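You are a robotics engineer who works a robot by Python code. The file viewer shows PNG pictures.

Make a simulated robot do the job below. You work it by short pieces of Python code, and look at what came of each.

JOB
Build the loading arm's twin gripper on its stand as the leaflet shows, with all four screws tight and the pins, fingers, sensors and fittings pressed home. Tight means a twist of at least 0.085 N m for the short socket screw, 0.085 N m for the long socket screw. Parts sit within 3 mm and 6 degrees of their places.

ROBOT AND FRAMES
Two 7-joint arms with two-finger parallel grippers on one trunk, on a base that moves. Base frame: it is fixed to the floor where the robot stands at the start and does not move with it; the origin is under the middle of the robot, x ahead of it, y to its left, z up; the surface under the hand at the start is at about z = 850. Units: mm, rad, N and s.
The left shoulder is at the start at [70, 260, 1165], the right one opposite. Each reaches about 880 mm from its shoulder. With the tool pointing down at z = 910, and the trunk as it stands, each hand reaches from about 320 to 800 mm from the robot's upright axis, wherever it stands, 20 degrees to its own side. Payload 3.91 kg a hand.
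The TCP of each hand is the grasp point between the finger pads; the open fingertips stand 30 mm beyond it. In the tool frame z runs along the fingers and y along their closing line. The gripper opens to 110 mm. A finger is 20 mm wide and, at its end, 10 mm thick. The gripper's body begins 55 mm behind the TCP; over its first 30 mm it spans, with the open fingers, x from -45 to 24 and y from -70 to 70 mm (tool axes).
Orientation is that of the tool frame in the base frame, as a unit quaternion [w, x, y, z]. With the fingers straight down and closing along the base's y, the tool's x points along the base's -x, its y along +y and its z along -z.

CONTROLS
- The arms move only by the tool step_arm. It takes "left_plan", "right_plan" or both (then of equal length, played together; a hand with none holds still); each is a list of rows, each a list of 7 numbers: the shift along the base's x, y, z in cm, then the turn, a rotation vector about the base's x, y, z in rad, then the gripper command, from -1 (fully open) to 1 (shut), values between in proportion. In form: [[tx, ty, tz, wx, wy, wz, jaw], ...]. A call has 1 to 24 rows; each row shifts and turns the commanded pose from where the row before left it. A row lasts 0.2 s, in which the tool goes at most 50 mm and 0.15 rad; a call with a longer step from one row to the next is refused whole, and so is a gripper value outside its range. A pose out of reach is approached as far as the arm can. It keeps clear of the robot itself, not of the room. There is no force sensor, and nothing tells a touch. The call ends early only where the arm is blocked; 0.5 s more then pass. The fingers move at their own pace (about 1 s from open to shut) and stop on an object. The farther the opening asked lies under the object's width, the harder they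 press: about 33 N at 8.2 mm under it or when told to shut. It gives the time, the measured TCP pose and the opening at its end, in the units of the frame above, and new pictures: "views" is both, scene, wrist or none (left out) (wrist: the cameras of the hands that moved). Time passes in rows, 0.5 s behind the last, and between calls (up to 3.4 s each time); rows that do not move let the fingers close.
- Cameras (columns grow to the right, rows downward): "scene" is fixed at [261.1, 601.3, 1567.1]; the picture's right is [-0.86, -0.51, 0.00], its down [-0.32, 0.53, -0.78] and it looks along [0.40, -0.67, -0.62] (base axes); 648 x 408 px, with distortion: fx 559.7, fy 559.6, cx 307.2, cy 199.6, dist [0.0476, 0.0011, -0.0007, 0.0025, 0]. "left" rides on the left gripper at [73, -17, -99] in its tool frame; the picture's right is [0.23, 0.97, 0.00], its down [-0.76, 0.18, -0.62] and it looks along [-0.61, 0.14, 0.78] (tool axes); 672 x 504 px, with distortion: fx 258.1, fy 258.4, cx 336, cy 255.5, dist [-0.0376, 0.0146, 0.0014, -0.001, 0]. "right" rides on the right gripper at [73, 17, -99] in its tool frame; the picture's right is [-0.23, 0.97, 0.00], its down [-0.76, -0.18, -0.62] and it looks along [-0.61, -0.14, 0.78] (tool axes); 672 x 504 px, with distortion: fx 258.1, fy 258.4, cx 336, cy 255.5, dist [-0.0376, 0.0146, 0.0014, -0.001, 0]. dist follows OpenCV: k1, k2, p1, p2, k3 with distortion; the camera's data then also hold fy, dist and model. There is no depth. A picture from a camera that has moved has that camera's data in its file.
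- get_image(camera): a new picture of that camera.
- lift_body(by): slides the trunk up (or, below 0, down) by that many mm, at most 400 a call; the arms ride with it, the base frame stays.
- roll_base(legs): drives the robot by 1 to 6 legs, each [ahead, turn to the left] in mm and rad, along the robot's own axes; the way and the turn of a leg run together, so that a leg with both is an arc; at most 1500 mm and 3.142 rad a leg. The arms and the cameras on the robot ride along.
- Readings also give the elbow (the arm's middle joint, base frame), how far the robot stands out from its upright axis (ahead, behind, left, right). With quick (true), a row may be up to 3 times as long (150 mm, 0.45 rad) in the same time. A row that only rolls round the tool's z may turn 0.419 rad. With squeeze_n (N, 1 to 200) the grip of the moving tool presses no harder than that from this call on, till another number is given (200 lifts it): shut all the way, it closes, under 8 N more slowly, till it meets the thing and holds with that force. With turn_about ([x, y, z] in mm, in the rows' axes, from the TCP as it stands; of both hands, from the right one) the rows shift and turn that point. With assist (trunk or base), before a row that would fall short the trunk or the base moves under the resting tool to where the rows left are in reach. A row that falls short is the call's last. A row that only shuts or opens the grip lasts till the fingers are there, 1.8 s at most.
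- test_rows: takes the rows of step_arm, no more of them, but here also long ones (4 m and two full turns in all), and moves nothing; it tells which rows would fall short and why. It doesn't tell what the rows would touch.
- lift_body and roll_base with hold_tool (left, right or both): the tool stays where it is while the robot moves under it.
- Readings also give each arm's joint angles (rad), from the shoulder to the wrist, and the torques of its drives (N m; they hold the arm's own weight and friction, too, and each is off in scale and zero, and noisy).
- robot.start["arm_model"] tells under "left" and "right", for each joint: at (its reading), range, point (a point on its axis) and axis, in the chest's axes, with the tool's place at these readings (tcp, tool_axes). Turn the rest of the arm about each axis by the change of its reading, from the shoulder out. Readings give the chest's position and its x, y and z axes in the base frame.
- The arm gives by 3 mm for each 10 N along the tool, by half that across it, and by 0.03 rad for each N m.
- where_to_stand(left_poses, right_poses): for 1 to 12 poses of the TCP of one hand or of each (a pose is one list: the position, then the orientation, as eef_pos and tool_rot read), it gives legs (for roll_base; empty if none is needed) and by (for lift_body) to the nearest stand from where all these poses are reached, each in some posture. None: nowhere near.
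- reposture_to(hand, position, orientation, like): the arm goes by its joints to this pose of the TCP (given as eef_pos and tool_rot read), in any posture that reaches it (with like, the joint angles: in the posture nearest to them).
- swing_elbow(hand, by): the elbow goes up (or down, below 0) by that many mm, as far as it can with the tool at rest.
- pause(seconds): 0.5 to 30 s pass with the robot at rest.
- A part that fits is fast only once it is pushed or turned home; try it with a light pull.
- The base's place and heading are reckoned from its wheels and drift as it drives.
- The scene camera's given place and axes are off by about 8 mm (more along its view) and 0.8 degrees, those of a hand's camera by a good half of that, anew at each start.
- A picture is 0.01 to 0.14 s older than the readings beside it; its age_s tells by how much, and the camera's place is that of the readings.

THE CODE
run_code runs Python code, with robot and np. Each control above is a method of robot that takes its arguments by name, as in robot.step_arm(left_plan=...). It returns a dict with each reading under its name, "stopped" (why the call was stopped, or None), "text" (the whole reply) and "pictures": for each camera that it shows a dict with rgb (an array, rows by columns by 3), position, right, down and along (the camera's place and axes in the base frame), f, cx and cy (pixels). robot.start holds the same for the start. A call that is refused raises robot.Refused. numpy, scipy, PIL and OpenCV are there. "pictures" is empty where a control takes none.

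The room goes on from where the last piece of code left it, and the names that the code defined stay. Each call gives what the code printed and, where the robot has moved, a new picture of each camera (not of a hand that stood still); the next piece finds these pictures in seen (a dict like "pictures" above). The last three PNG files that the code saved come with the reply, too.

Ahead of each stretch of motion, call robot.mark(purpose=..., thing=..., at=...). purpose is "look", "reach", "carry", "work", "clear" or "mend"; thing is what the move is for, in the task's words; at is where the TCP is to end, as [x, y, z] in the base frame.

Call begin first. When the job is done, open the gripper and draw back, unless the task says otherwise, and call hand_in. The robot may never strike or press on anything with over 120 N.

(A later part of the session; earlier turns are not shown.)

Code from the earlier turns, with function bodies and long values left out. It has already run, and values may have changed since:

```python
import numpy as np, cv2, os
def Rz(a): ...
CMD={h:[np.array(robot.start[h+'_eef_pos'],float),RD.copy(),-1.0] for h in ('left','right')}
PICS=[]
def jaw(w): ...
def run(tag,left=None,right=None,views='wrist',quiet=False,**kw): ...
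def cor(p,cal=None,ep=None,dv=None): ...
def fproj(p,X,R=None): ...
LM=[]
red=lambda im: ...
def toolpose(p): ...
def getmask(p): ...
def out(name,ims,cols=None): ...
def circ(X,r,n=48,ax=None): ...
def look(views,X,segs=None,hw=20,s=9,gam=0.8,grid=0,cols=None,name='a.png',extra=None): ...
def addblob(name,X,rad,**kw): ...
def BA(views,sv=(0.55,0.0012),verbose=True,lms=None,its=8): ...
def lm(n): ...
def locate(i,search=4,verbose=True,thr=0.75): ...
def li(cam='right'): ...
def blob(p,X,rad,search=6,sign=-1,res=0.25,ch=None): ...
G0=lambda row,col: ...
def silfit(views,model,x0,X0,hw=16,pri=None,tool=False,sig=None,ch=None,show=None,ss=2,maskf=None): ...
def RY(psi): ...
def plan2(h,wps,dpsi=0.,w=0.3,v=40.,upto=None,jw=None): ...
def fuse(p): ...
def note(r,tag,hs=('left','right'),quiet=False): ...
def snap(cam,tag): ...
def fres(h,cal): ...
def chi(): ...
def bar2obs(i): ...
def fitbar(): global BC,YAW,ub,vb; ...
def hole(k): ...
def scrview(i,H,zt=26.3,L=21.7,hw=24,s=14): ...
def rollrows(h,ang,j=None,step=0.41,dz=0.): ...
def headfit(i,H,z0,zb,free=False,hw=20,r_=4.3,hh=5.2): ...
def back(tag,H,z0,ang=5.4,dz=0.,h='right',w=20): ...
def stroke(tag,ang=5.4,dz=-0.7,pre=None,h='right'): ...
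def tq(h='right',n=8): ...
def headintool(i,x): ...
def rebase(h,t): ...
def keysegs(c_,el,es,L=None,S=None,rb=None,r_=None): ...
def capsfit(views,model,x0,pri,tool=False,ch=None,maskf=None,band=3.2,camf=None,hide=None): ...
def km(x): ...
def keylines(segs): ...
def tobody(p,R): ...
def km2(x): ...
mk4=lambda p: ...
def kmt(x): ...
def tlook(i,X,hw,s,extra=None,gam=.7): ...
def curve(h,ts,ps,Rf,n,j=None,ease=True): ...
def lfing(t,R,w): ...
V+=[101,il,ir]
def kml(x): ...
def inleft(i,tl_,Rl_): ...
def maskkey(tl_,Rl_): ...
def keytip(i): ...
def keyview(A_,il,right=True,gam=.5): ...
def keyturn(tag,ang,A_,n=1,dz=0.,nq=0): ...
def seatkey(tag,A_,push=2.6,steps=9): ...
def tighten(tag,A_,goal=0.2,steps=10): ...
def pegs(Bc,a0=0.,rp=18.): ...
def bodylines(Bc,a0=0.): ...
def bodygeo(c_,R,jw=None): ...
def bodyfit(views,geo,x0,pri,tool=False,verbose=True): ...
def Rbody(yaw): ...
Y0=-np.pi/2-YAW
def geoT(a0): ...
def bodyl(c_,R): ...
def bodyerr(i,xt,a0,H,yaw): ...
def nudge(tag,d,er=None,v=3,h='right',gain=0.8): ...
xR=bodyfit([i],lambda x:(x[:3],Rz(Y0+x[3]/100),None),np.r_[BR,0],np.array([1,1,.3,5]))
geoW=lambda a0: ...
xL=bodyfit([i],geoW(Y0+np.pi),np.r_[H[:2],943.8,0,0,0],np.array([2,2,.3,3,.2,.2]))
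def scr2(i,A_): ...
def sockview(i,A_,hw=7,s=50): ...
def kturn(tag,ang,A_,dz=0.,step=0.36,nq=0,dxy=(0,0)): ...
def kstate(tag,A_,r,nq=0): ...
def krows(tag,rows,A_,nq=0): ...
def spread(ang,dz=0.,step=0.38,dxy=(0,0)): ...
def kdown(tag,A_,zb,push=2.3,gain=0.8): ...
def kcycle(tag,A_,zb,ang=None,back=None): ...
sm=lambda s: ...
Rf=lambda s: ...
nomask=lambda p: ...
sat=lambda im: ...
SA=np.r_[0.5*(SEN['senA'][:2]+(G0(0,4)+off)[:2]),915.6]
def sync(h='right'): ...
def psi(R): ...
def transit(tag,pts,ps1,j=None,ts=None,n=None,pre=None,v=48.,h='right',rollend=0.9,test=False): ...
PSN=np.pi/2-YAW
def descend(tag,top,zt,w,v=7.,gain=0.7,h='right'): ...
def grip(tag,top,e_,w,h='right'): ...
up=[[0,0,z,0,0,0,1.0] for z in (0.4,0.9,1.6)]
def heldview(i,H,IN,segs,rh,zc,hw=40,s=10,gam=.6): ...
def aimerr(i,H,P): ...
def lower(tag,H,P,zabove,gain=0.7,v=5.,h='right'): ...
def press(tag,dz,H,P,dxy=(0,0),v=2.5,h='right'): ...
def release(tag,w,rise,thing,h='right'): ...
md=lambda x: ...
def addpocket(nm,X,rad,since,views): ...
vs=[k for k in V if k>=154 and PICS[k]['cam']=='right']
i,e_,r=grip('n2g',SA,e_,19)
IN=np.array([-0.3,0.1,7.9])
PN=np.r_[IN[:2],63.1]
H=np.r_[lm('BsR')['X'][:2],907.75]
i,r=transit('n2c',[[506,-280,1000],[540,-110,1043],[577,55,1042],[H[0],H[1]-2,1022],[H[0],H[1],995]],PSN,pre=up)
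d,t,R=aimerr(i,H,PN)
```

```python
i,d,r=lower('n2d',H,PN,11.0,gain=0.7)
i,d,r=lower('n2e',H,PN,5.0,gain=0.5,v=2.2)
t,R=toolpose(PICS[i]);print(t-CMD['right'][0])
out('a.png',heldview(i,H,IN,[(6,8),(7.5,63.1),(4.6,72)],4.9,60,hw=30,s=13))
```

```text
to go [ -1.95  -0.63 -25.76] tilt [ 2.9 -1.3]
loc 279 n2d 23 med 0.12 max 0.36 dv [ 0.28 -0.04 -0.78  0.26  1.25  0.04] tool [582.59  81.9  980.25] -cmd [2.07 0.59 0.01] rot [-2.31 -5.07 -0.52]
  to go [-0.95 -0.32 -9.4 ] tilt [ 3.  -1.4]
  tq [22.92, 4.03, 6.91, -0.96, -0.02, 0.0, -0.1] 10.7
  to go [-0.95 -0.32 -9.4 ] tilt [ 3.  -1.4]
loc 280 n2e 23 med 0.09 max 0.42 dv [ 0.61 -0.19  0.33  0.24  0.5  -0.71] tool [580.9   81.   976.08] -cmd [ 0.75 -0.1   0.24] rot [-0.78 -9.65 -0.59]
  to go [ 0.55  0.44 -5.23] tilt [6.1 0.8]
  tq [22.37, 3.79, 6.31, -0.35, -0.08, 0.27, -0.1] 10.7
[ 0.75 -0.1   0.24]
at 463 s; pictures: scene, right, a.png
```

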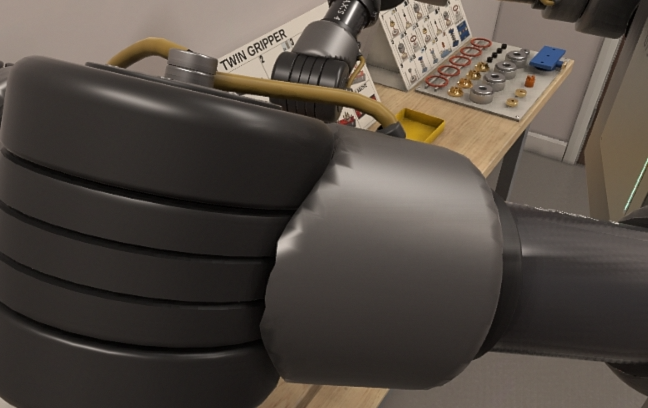

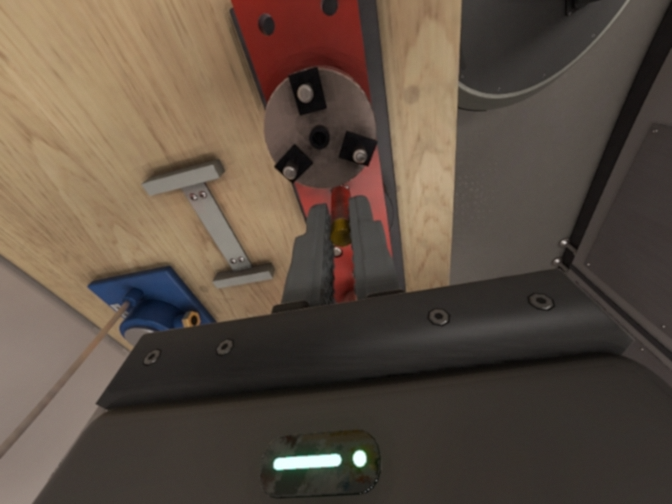

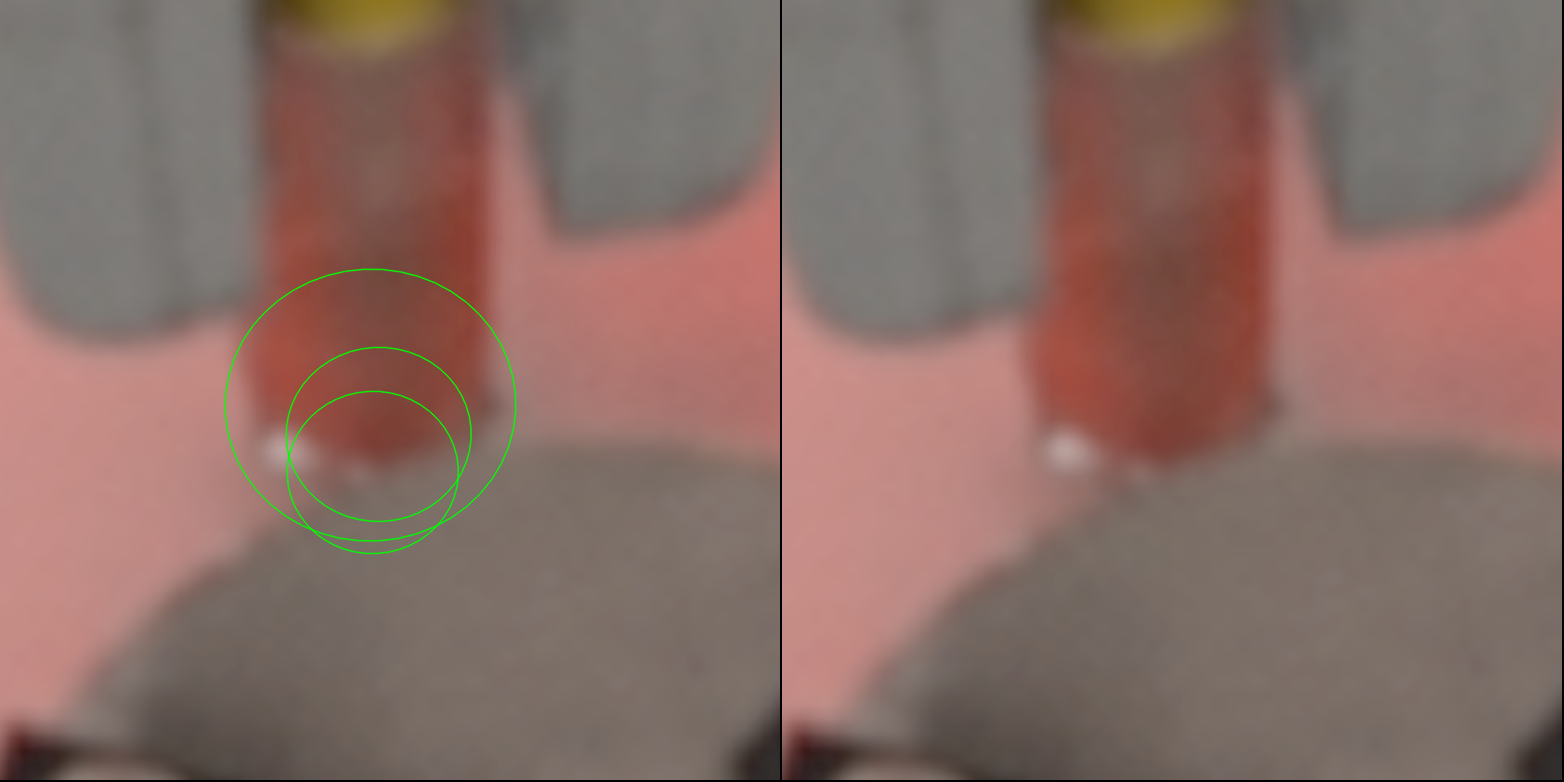

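```python
robot.mark(purpose='work',thing='second sensor (press home)',at=[float(H[0]),float(H[1]),971.])
i,d,r=press('n2p',-5.2-8.5,H,PN,(0.3,0.3),v=2.8)
t,R=toolpose(PICS[i]);ov=t[2]-CMD['right'][0][2]-0.2
if abs(d[2])<0.6: i,d,r=press('n2t',ov+1.8,H,PN,v=4)
out('a.png',heldview(i,H,IN,[(6,8),(6,17),(7.5,63.2)],4.9,40,hw=40,s=10))
```

```text
n2p n 21 to go [-0.02  0.24 -0.18] t-cmd [ 0.98 -0.07  8.89] tilt [ 6.9 -1.3] tq [13.62, 1.33, 3.5, 0.53] 10.7 
n2t n 21 to go [ 0.06  0.17 -0.15] t-cmd [ 0.97  0.05 -1.63] tilt [ 5.7 -2. ] tq [23.46, 2.33, 8.73, 0.02] 10.7
at 465 s; pictures: scene, right, a.png
```

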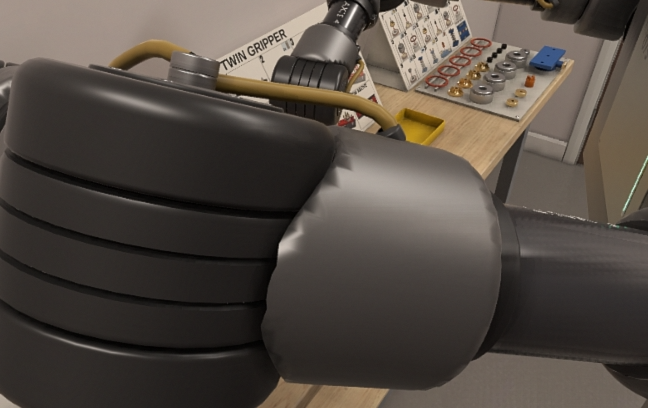

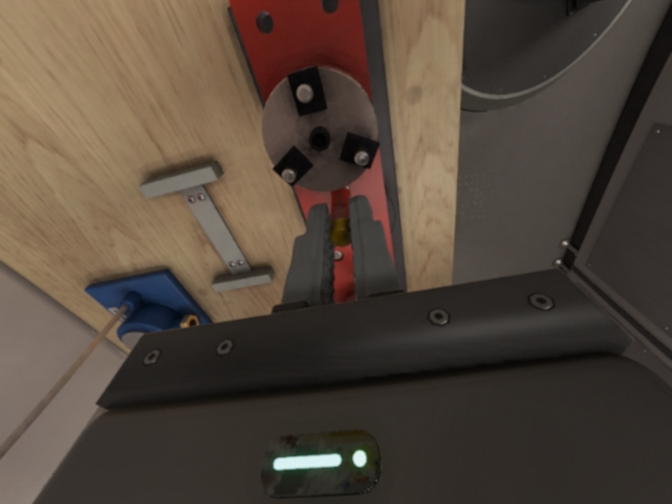

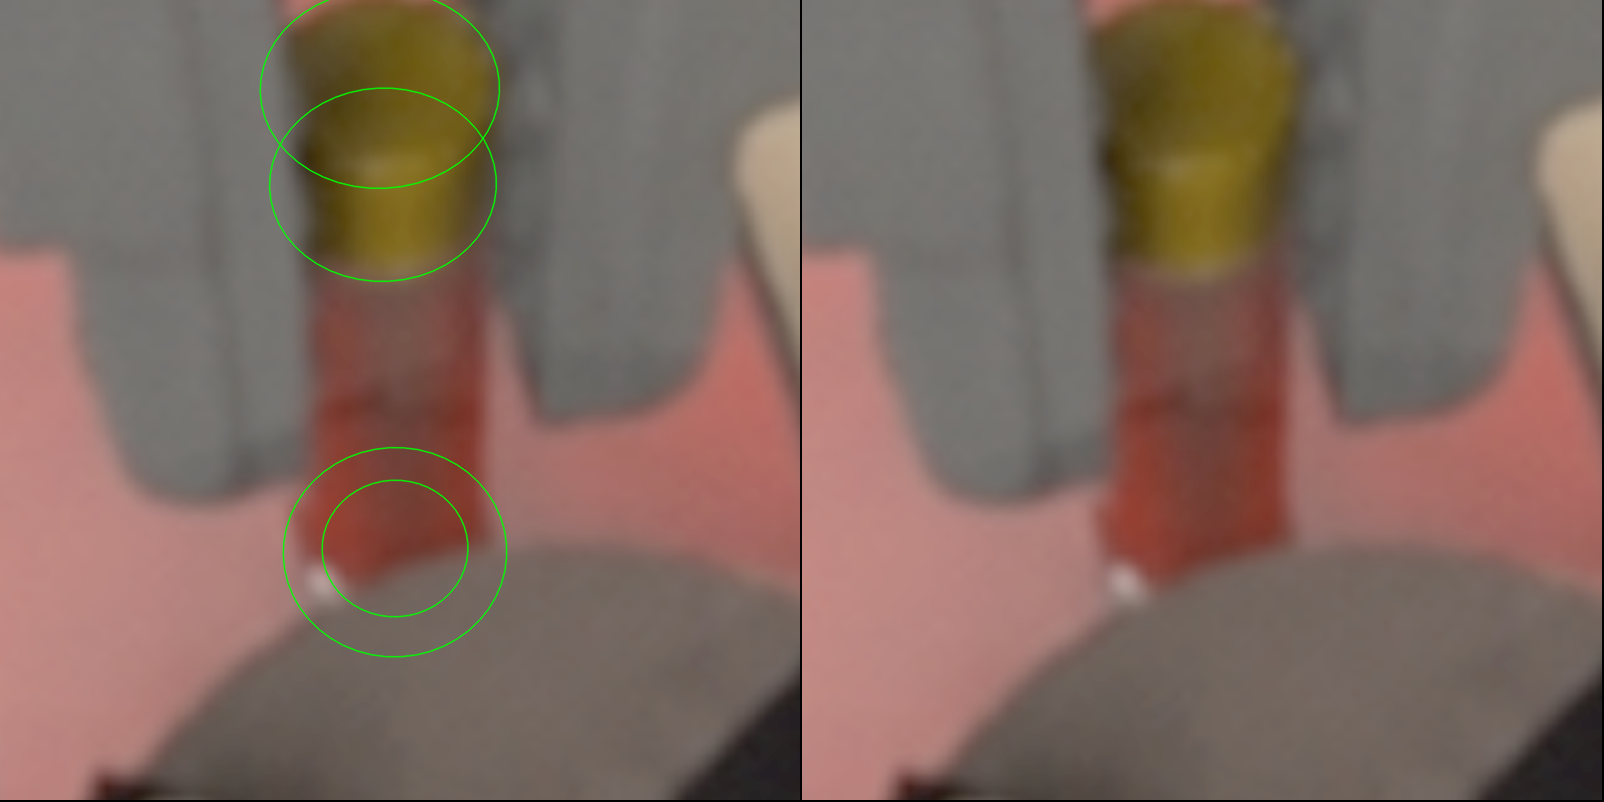

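```python
B=[np.r_[(G0(2,c)+[0.1,-0.85,0])[:2],860.5] for c in range(6)];print(np.array(B))
vs=[260,262,263,264,265,266,275,276,277,162,163,154]
out('a.png',look(vs,B[4]+[0,0,17],[(7,860.5,883),(4,883,893)],hw=36,s=6,name=None,gam=.7),4)
out('b.png',look([262,277,266,163],B[5]+[0,0,17],None,hw=40,s=10,name=None,gam=.7),2)
```

```text
[[ 615.56 -117.5   860.5 ]
 [ 611.49 -163.32  860.5 ]
 [ 607.42 -209.14  860.5 ]
 [ 603.35 -254.96  860.5 ]
 [ 599.28 -300.78  860.5 ]
 [ 595.21 -346.6   860.5 ]]
at 465 s; pictures: a.png, b.png
```

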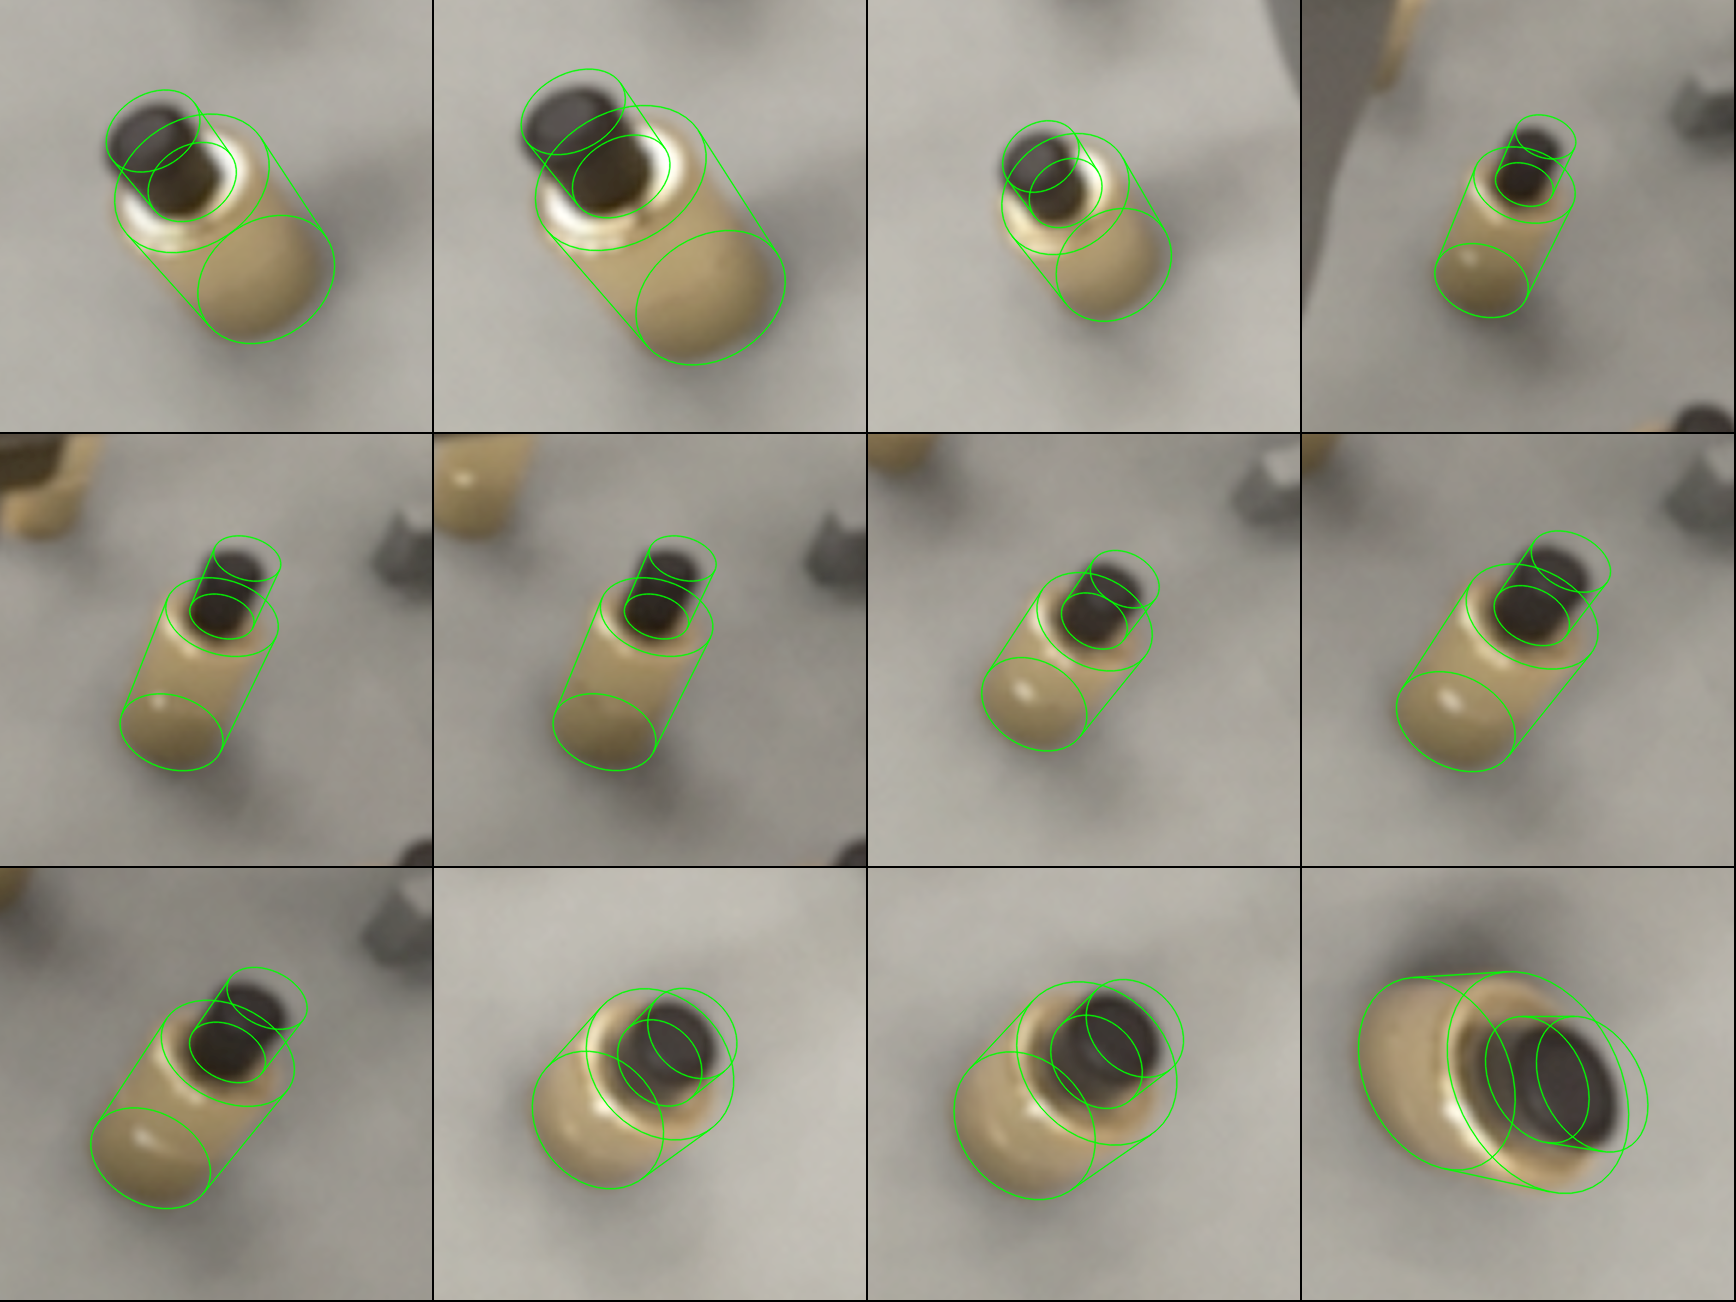

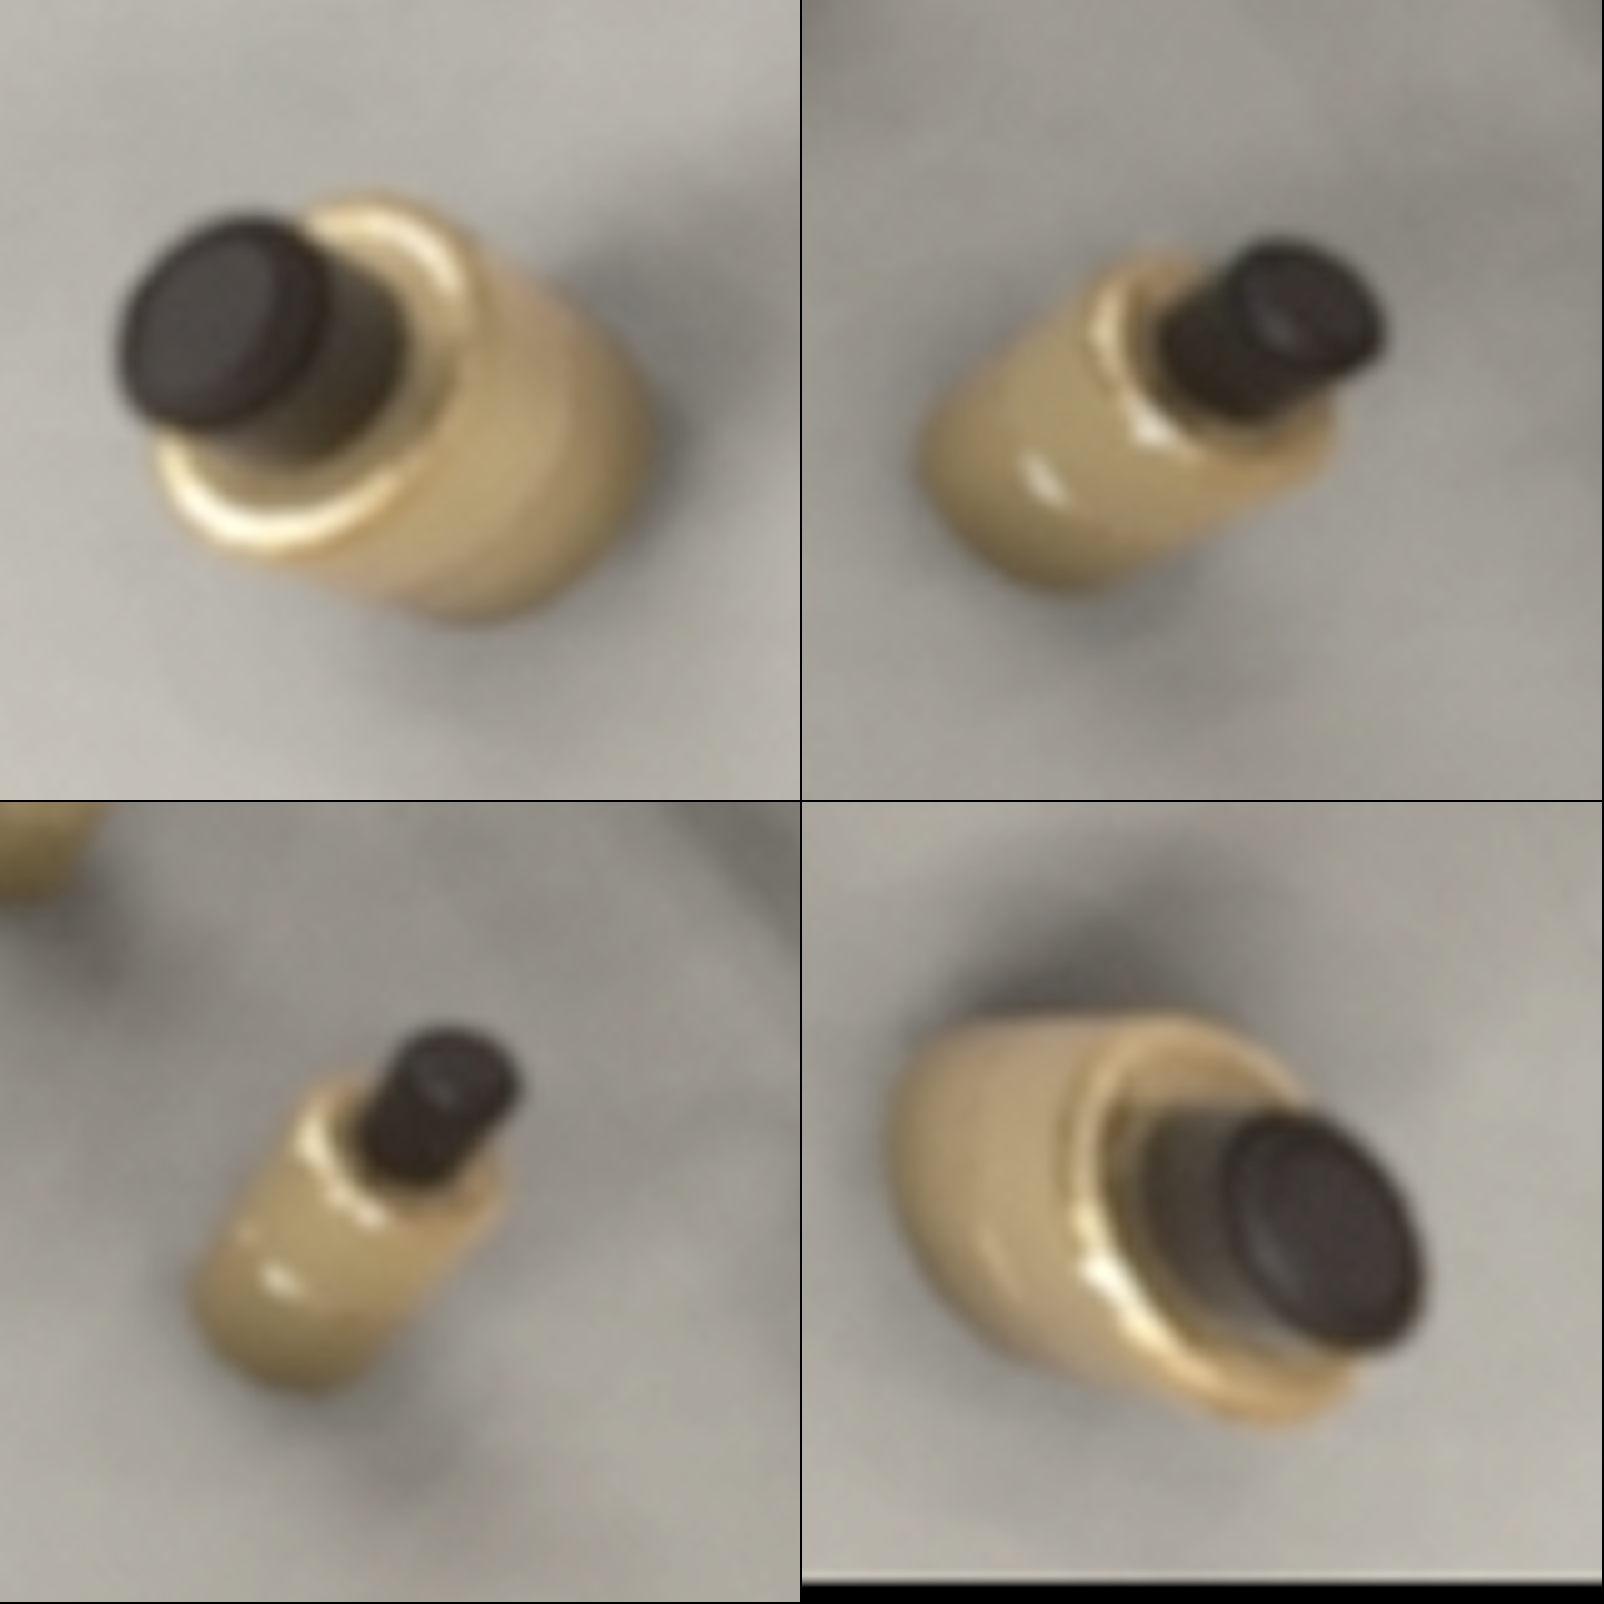

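```python
def seen_in(X,cands,mar=30):
    o=[]
    for k in cands:
        u,z=fproj(cor(PICS[k]),np.array(X,float))
        if z>0 and mar<u[0]<672-mar and mar<u[1]<504-mar and getmask(PICS[k])[int(u[1])-8:int(u[1])+9,int(u[0])-8:int(u[0])+9].all(): o.append((z,k))
    return [k for z,k in sorted(o)]
BT=[]
for c in range(6):
    vs=seen_in(B[c]+[0,0,26],[k for k in V if k>=96 and PICS[k]['cam']=='right'])[:8]
    md=lambda x:[(np.r_[x[:2],x[2]-x[4]],x[:3],x[3])]
    x,e_=silfit(vs,md,np.r_[B[c][:2],891,3.8,9],B[c]+[0,0,26],hw=30,pri=np.array([1,1,2,.3,1.]),ch=red);print(c,vs,x,e_,x[:2]-B[c][:2]);BT.append(x)
for Bc,a0 in ((np.r_[xR[:2],943.7],0.),(np.r_[xL[:2],943.7],np.pi)): print(np.array(pegs(Bc,a0)))
ex=lambda Bc,a0:[circ(P+[0,0,z],3.0) for P in pegs(Bc,a0) for z in (2,12)]
out('a.png',look([282,240,228,213],np.r_[xR[:2],950],None,hw=50,s=8,name=None,gam=.6,extra=ex(np.r_[xR[:2],943.7],0)),2)
```

```text
0 [135, 145, 147] [ 615.01 -117.55  891.86    3.65    8.85] 2.27 [-0.55 -0.05]
1 [135, 138] [ 610.86 -163.34  892.08    3.56   10.19] 1.97 [-0.63 -0.02]
2 [156, 138] [ 606.4  -209.28  891.72    3.54    9.37] 1.89 [-1.02 -0.14]
3 [156, 155, 154, 163, 164, 260] [ 602.42 -254.86  891.22    3.77    9.44] 2.02 [-0.93  0.09]
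4 [156, 155, 154, 262, 163, 164, 260, 96] [ 598.18 -300.64  891.34    3.83    8.99] 2.63 [-1.1   0.13]
5 [262, 164, 163, 260, 96, 162, 263, 275] [ 594.11 -346.48  891.26    3.84   10.56] 2.62 [-1.1   0.12]
[[576.37  20.08 943.7 ]
 [594.29  45.59 943.7 ]
 [563.23  48.35 943.7 ]]
[[594.16 223.23 943.7 ]
 [576.24 197.72 943.7 ]
 [607.3  194.96 943.7 ]]
at 465 s; pictures: a.png
```

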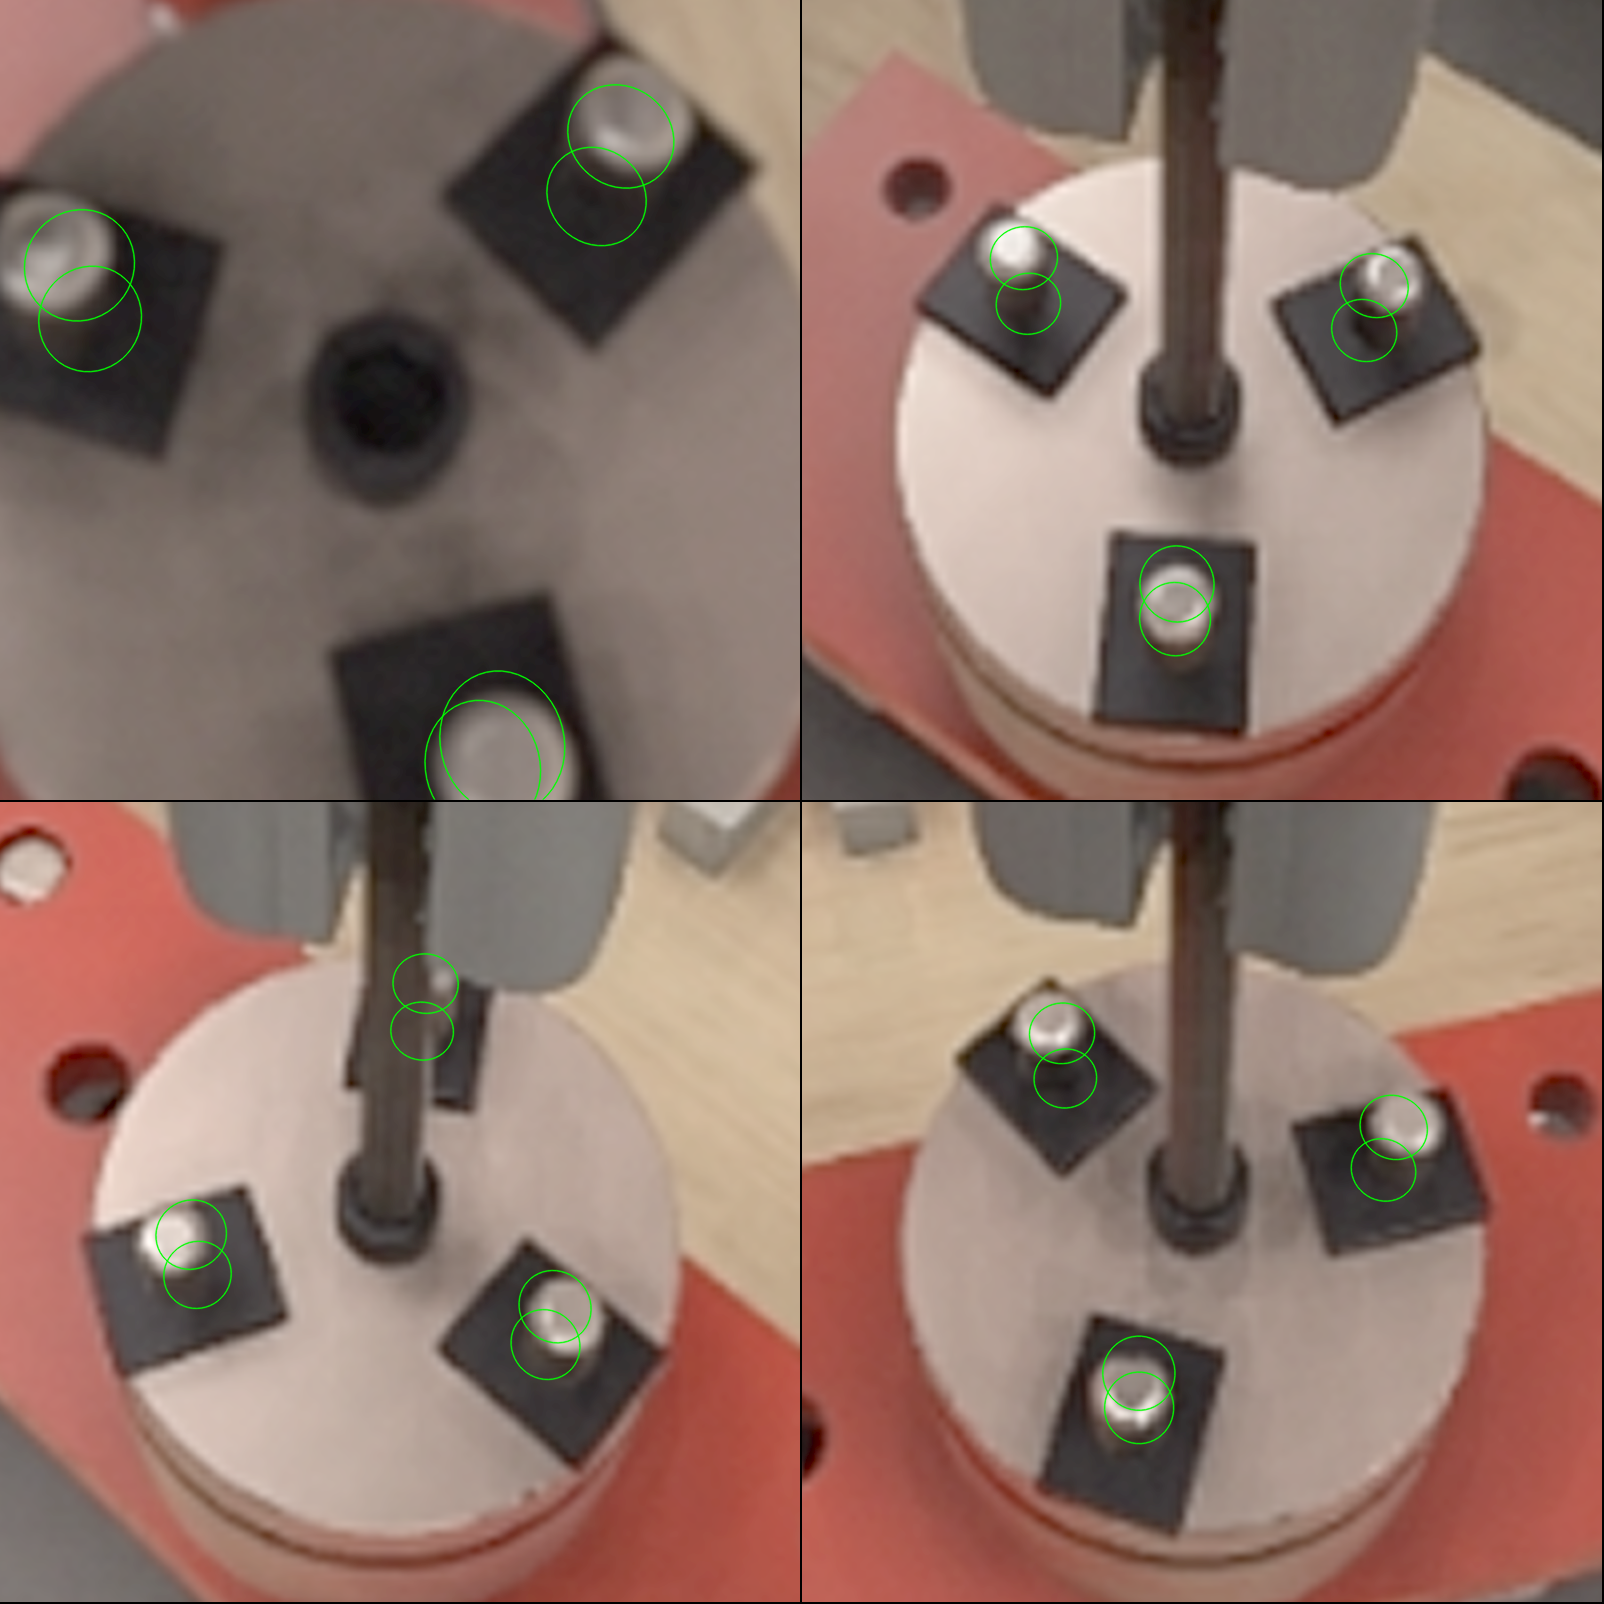

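```python
xR2=bodyfit([282,280,278,240,228,213,250,244],geoW(Y0),np.r_[xR[:2],943.7,0,0,0],np.array([1,1,.3,2,.1,.1]))
xL2=bodyfit([153,161,172,179,183,198,204,206],geoW(Y0+np.pi),np.r_[xL[:2],943.7,0,0,0],np.array([1,1,.3,2,.1,.1]))
def pegsW(x,a0,rp=19.):
    c_,R,_=geoW(a0)(x);return [c_+R@Rz(k*2*np.pi/3)@[rp,0,0] for k in range(3)]
PGR=pegsW(xR2,Y0);PGL=pegsW(xL2,Y0+np.pi);print(np.array(PGR),np.array(PGL))
ex=lambda PG:[circ(P+[0,0,z],3.0) for P in PG for z in (2,11.5)]
out('a.png',look([282,240],np.r_[xR[:2],950],None,hw=54,s=7.5,name=None,gam=.6,extra=ex(PGR))+look([179,204],np.r_[xL[:2],950],None,hw=50,s=8,name=None,gam=.6,extra=ex(PGL)),2)
out('b.png',look([251,268],np.r_[xR[:2],950],None,hw=40,s=10,name=None,gam=.6,extra=ex(PGR))+look([268,254],np.r_[xL[:2],950],None,hw=40,s=10,name=None,gam=.6,extra=ex(PGL)),2)
```

```text
body [577.82  38.38 944.01  -0.04   0.02  -0.02] 1004 rms 0.32
body [592.4  205.25 944.06   0.05  -0.03  -0.05] 792 rms 0.35
[[576.14  19.46 944.01]
 [595.06  46.38 944.02]
 [562.28  49.31 944.01]] [[594.07 224.18 944.05]
 [575.17 197.24 944.05]
 [607.95 194.34 944.07]]
at 465 s; pictures: a.png, b.png
```

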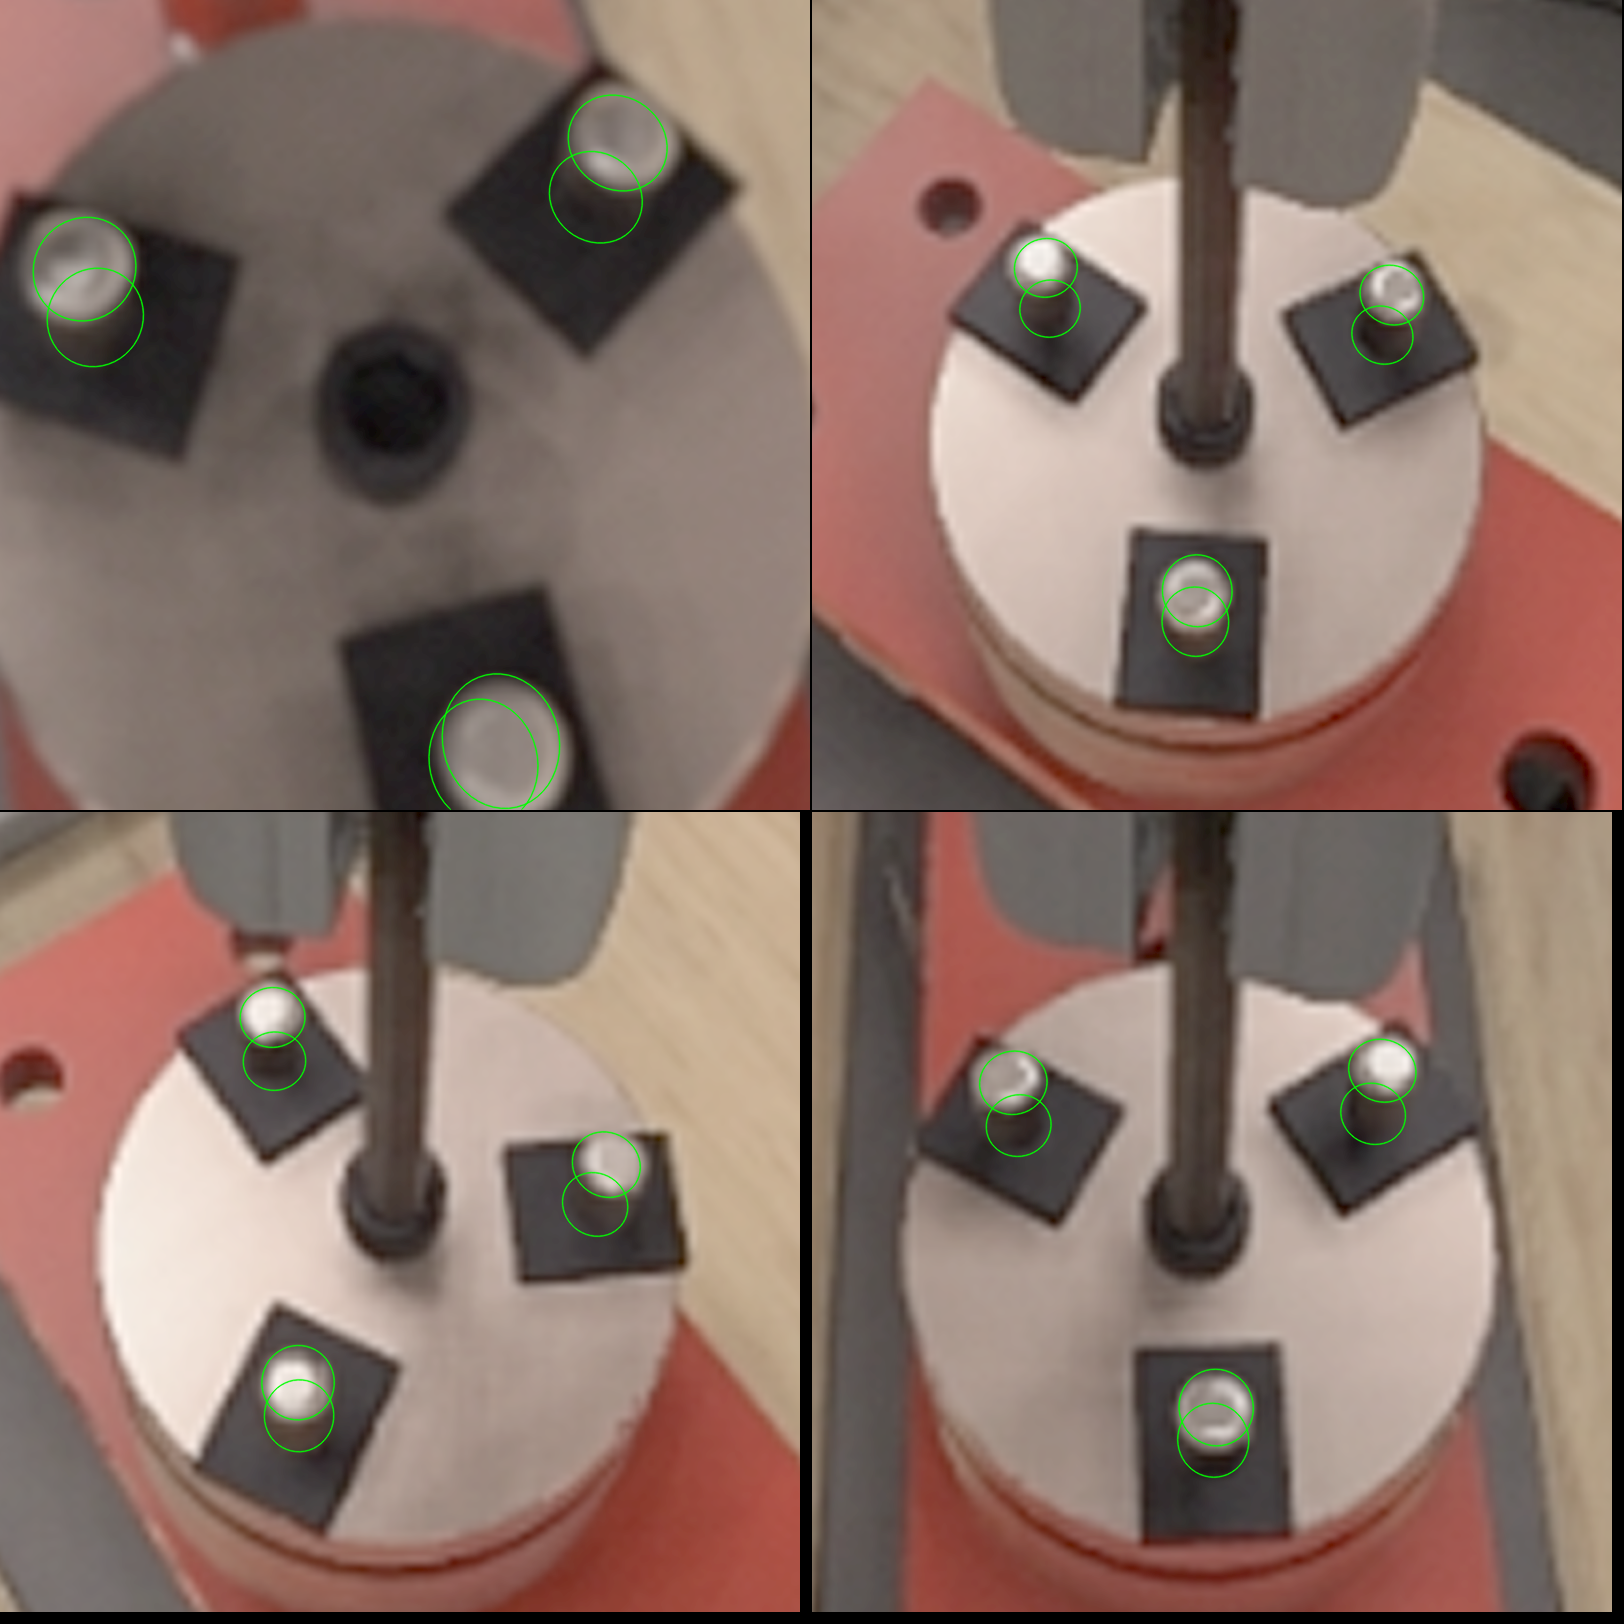

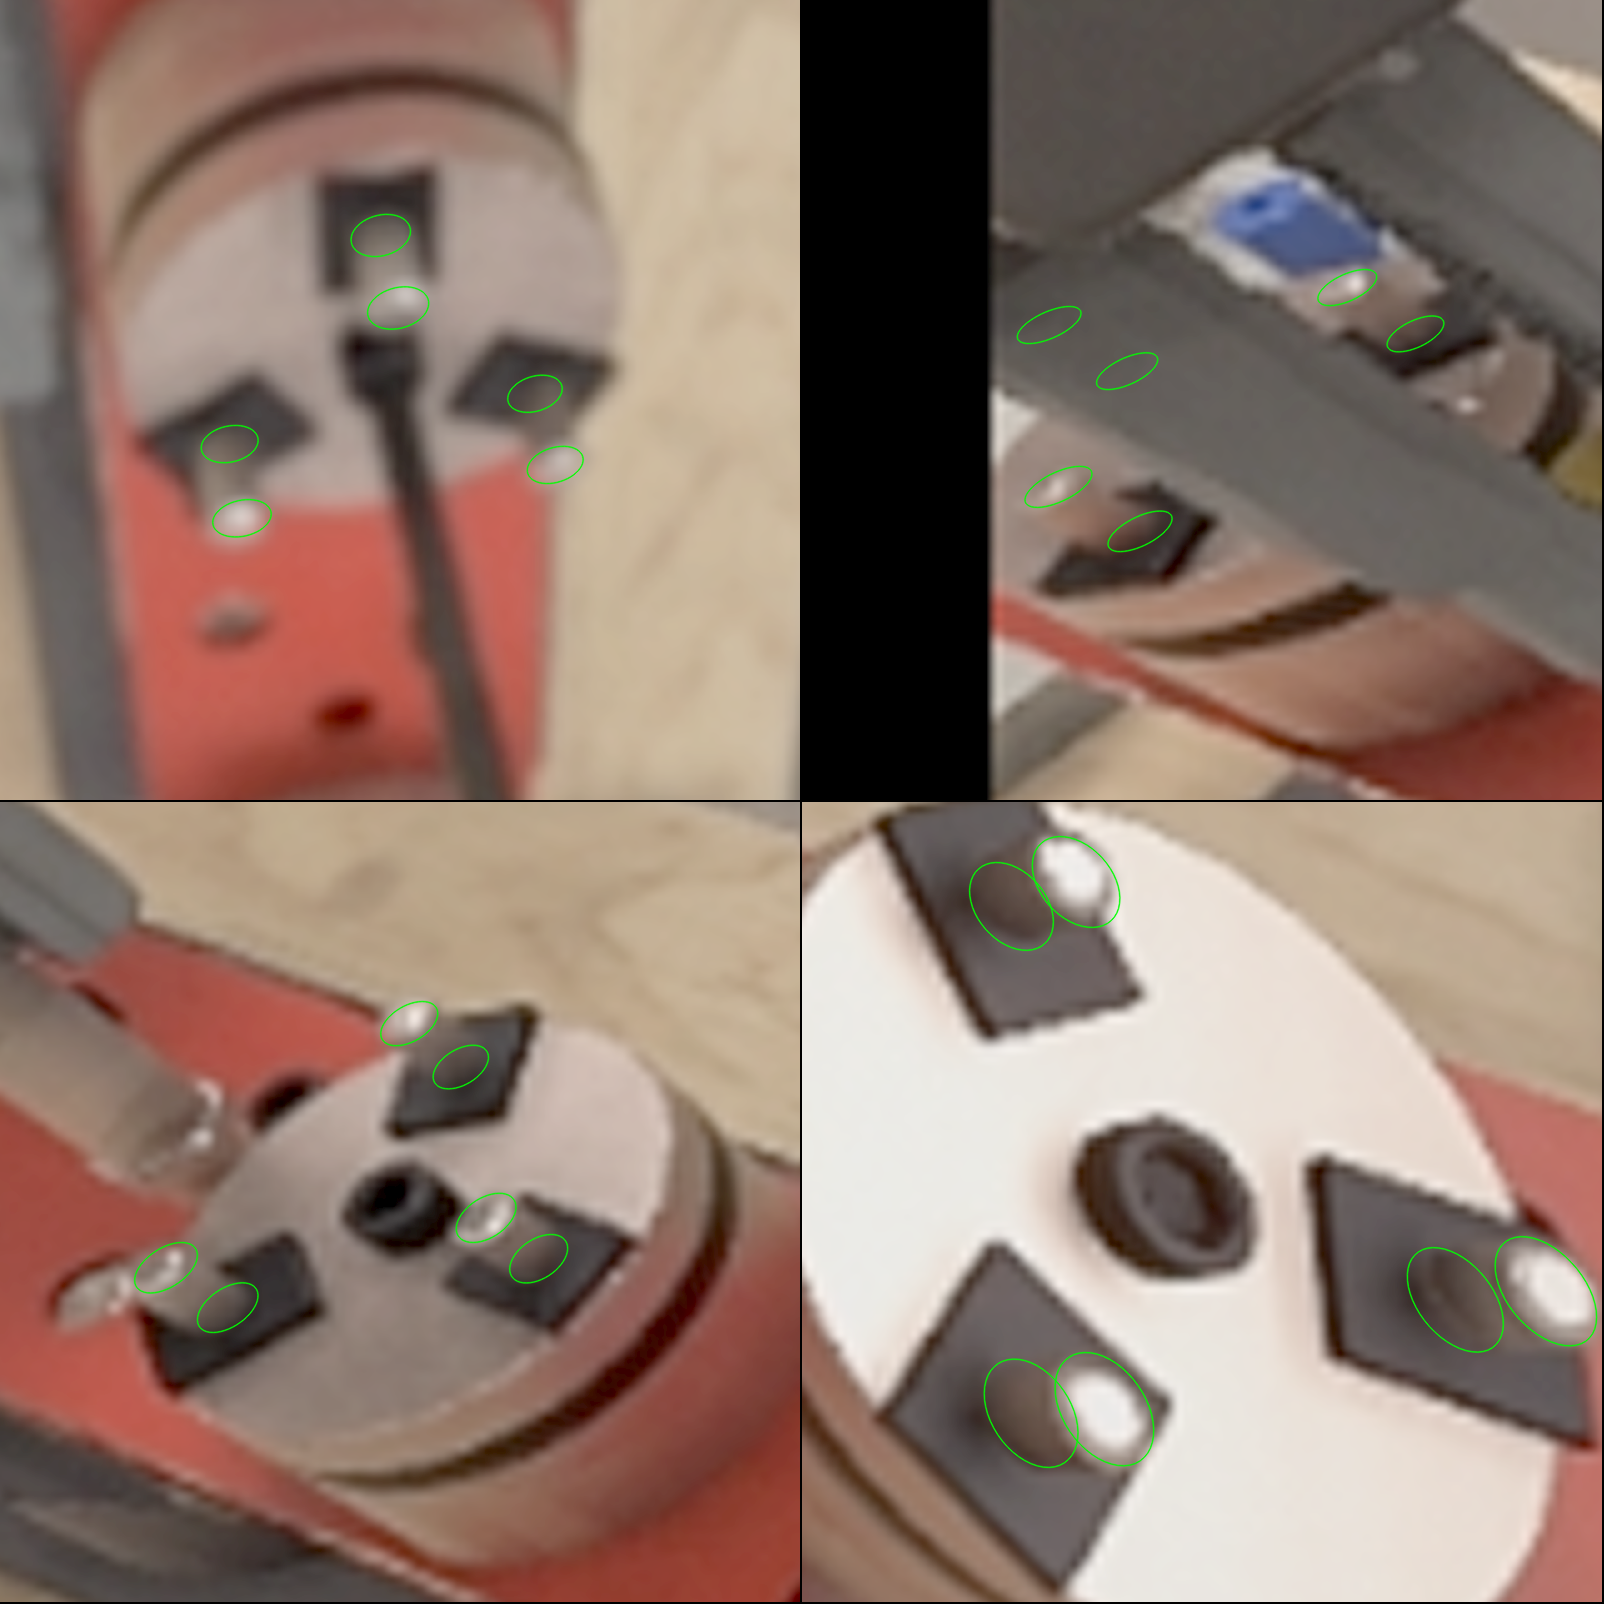

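```python
PGR=pegsW(xR2,Y0,19.1);PGL=pegsW(xL2,Y0+np.pi,19.1)
p0=CMD['right'][0]
for nm,P in (('peg out',np.r_[PGL[0][:2],977.]),('nearL',np.r_[hole('nearL')[:2],940.]),('farL',np.r_[hole('farL')[:2],940.]),('nearL+15',np.r_[hole('nearL')[:2]+[0,15],940.]),('nearL+30',np.r_[hole('nearL')[:2]+[0,30],940.])):
    a=np.r_[P[:2],1040]-p0-[0,0,0];b=P-np.r_[P[:2],1040]
    print(nm,robot.test_rows(right_plan=[[0,0,7,0,0,0,1],[*(a/10-[0,0,7]).tolist(),0,0,0,1],[*(b/10).tolist(),0,0,0,1]])['text'])
print([ (j['range']) for j in robot.start['arm_model']['right']['joints']] if 'joints' in robot.start['arm_model']['right'] else robot.start['arm_model']['right'])
```

```text
peg out every row is in reach
nearL right hand would fall short: row 2, 3 (row 2: joint 2, 5 at its end (1 is at the shoulder); short by 8.0 mm and 0.0 rad; no clear posture reaches the last pose from here; it does with the base 100.0 mm ahead and 0.0 to the left; it does with the tool turned by [0.209, 0.175, 0.0] rad about the base axes; with assist the robot looks for a place from which the rows are in reach)
farL right hand would fall short: row 2, 3 (row 2: joint 2 at its end (1 is at the shoulder); short by 15.0 mm and 0.0 rad; no clear posture reaches the last pose from here; it does with the base 100.0 mm ahead and 0.0 to the left; it does with the tool turned by [0.209, 0.175, 0.0] rad about the base axes; with assist the robot looks for a place from which the rows are in reach)
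nearL+15 right hand would fall short: row 2, 3 (row 2: joint 2, 5 at its end (1 is at the shoulder); short by 23.0 mm and 0.0 rad; no clear posture reaches the last pose from here; it does with the base 100.0 mm ahead and 0.0 to the left; it does with the tool turned by [0.209, 0.175, 0.0] rad about the base axes; with assist the robot looks for a place from which the rows are in reach)
nearL+30 right hand would fall short: row 2, 3 (row 2: joint 2, 5 at its end (1 is at the shoulder); short by 40.0 mm and 0.0 rad; no clear posture reaches the last pose from here; it does with the tool turned by [0.262, -0.017, 0.0] rad about the base axes; with assist the robot looks for a place from which the rows are in reach)
{'at': [-0.40561, 2.56005, 0.514, 1.62263, -1.36031, 0.86656, 2.19126], 'range': [[-1.15192, 2.96706], [-0.40143, 2.56563], [-2.56563, 2.56563], [0.03491, 2.51327], [-1.46608, 1.46608], [-2.00713, 2.00713], [-3.00197, 3.00197]], 'point': [[69.8, -187.6, 0.1], [69.8, -260.0, 0.1], [107.2, -322.3, 87.3], [222.6, -455.0, 287.8], [440.5, -369.6, 280.1], [474.8, -417.6, 229.9], [474.8, -417.6, 174.9]], 'axis': [[0.0, -1.0, 0.0002], [-0.9189, 0.0001, 0.3945], [0.3296, -0.5492, 0.7679], [-0.2631, 0.7277, 0.6334], [0.3761, -0.5272, 0.762], [0.8138, 0.5811, 0.0004], [0.0002, 0.0005, -1.0]], 'slides': [False, False, False, False, False, False, False], 'tcp': [474.9, -417.5, 39.9], 'tool_axes': [[-1.0, 0.0004, -0.0002], [0.0004, 1.0, 0.0005], [0.0002, 0.0005, -1.0]]}
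at 465 s; pictures: scene
```

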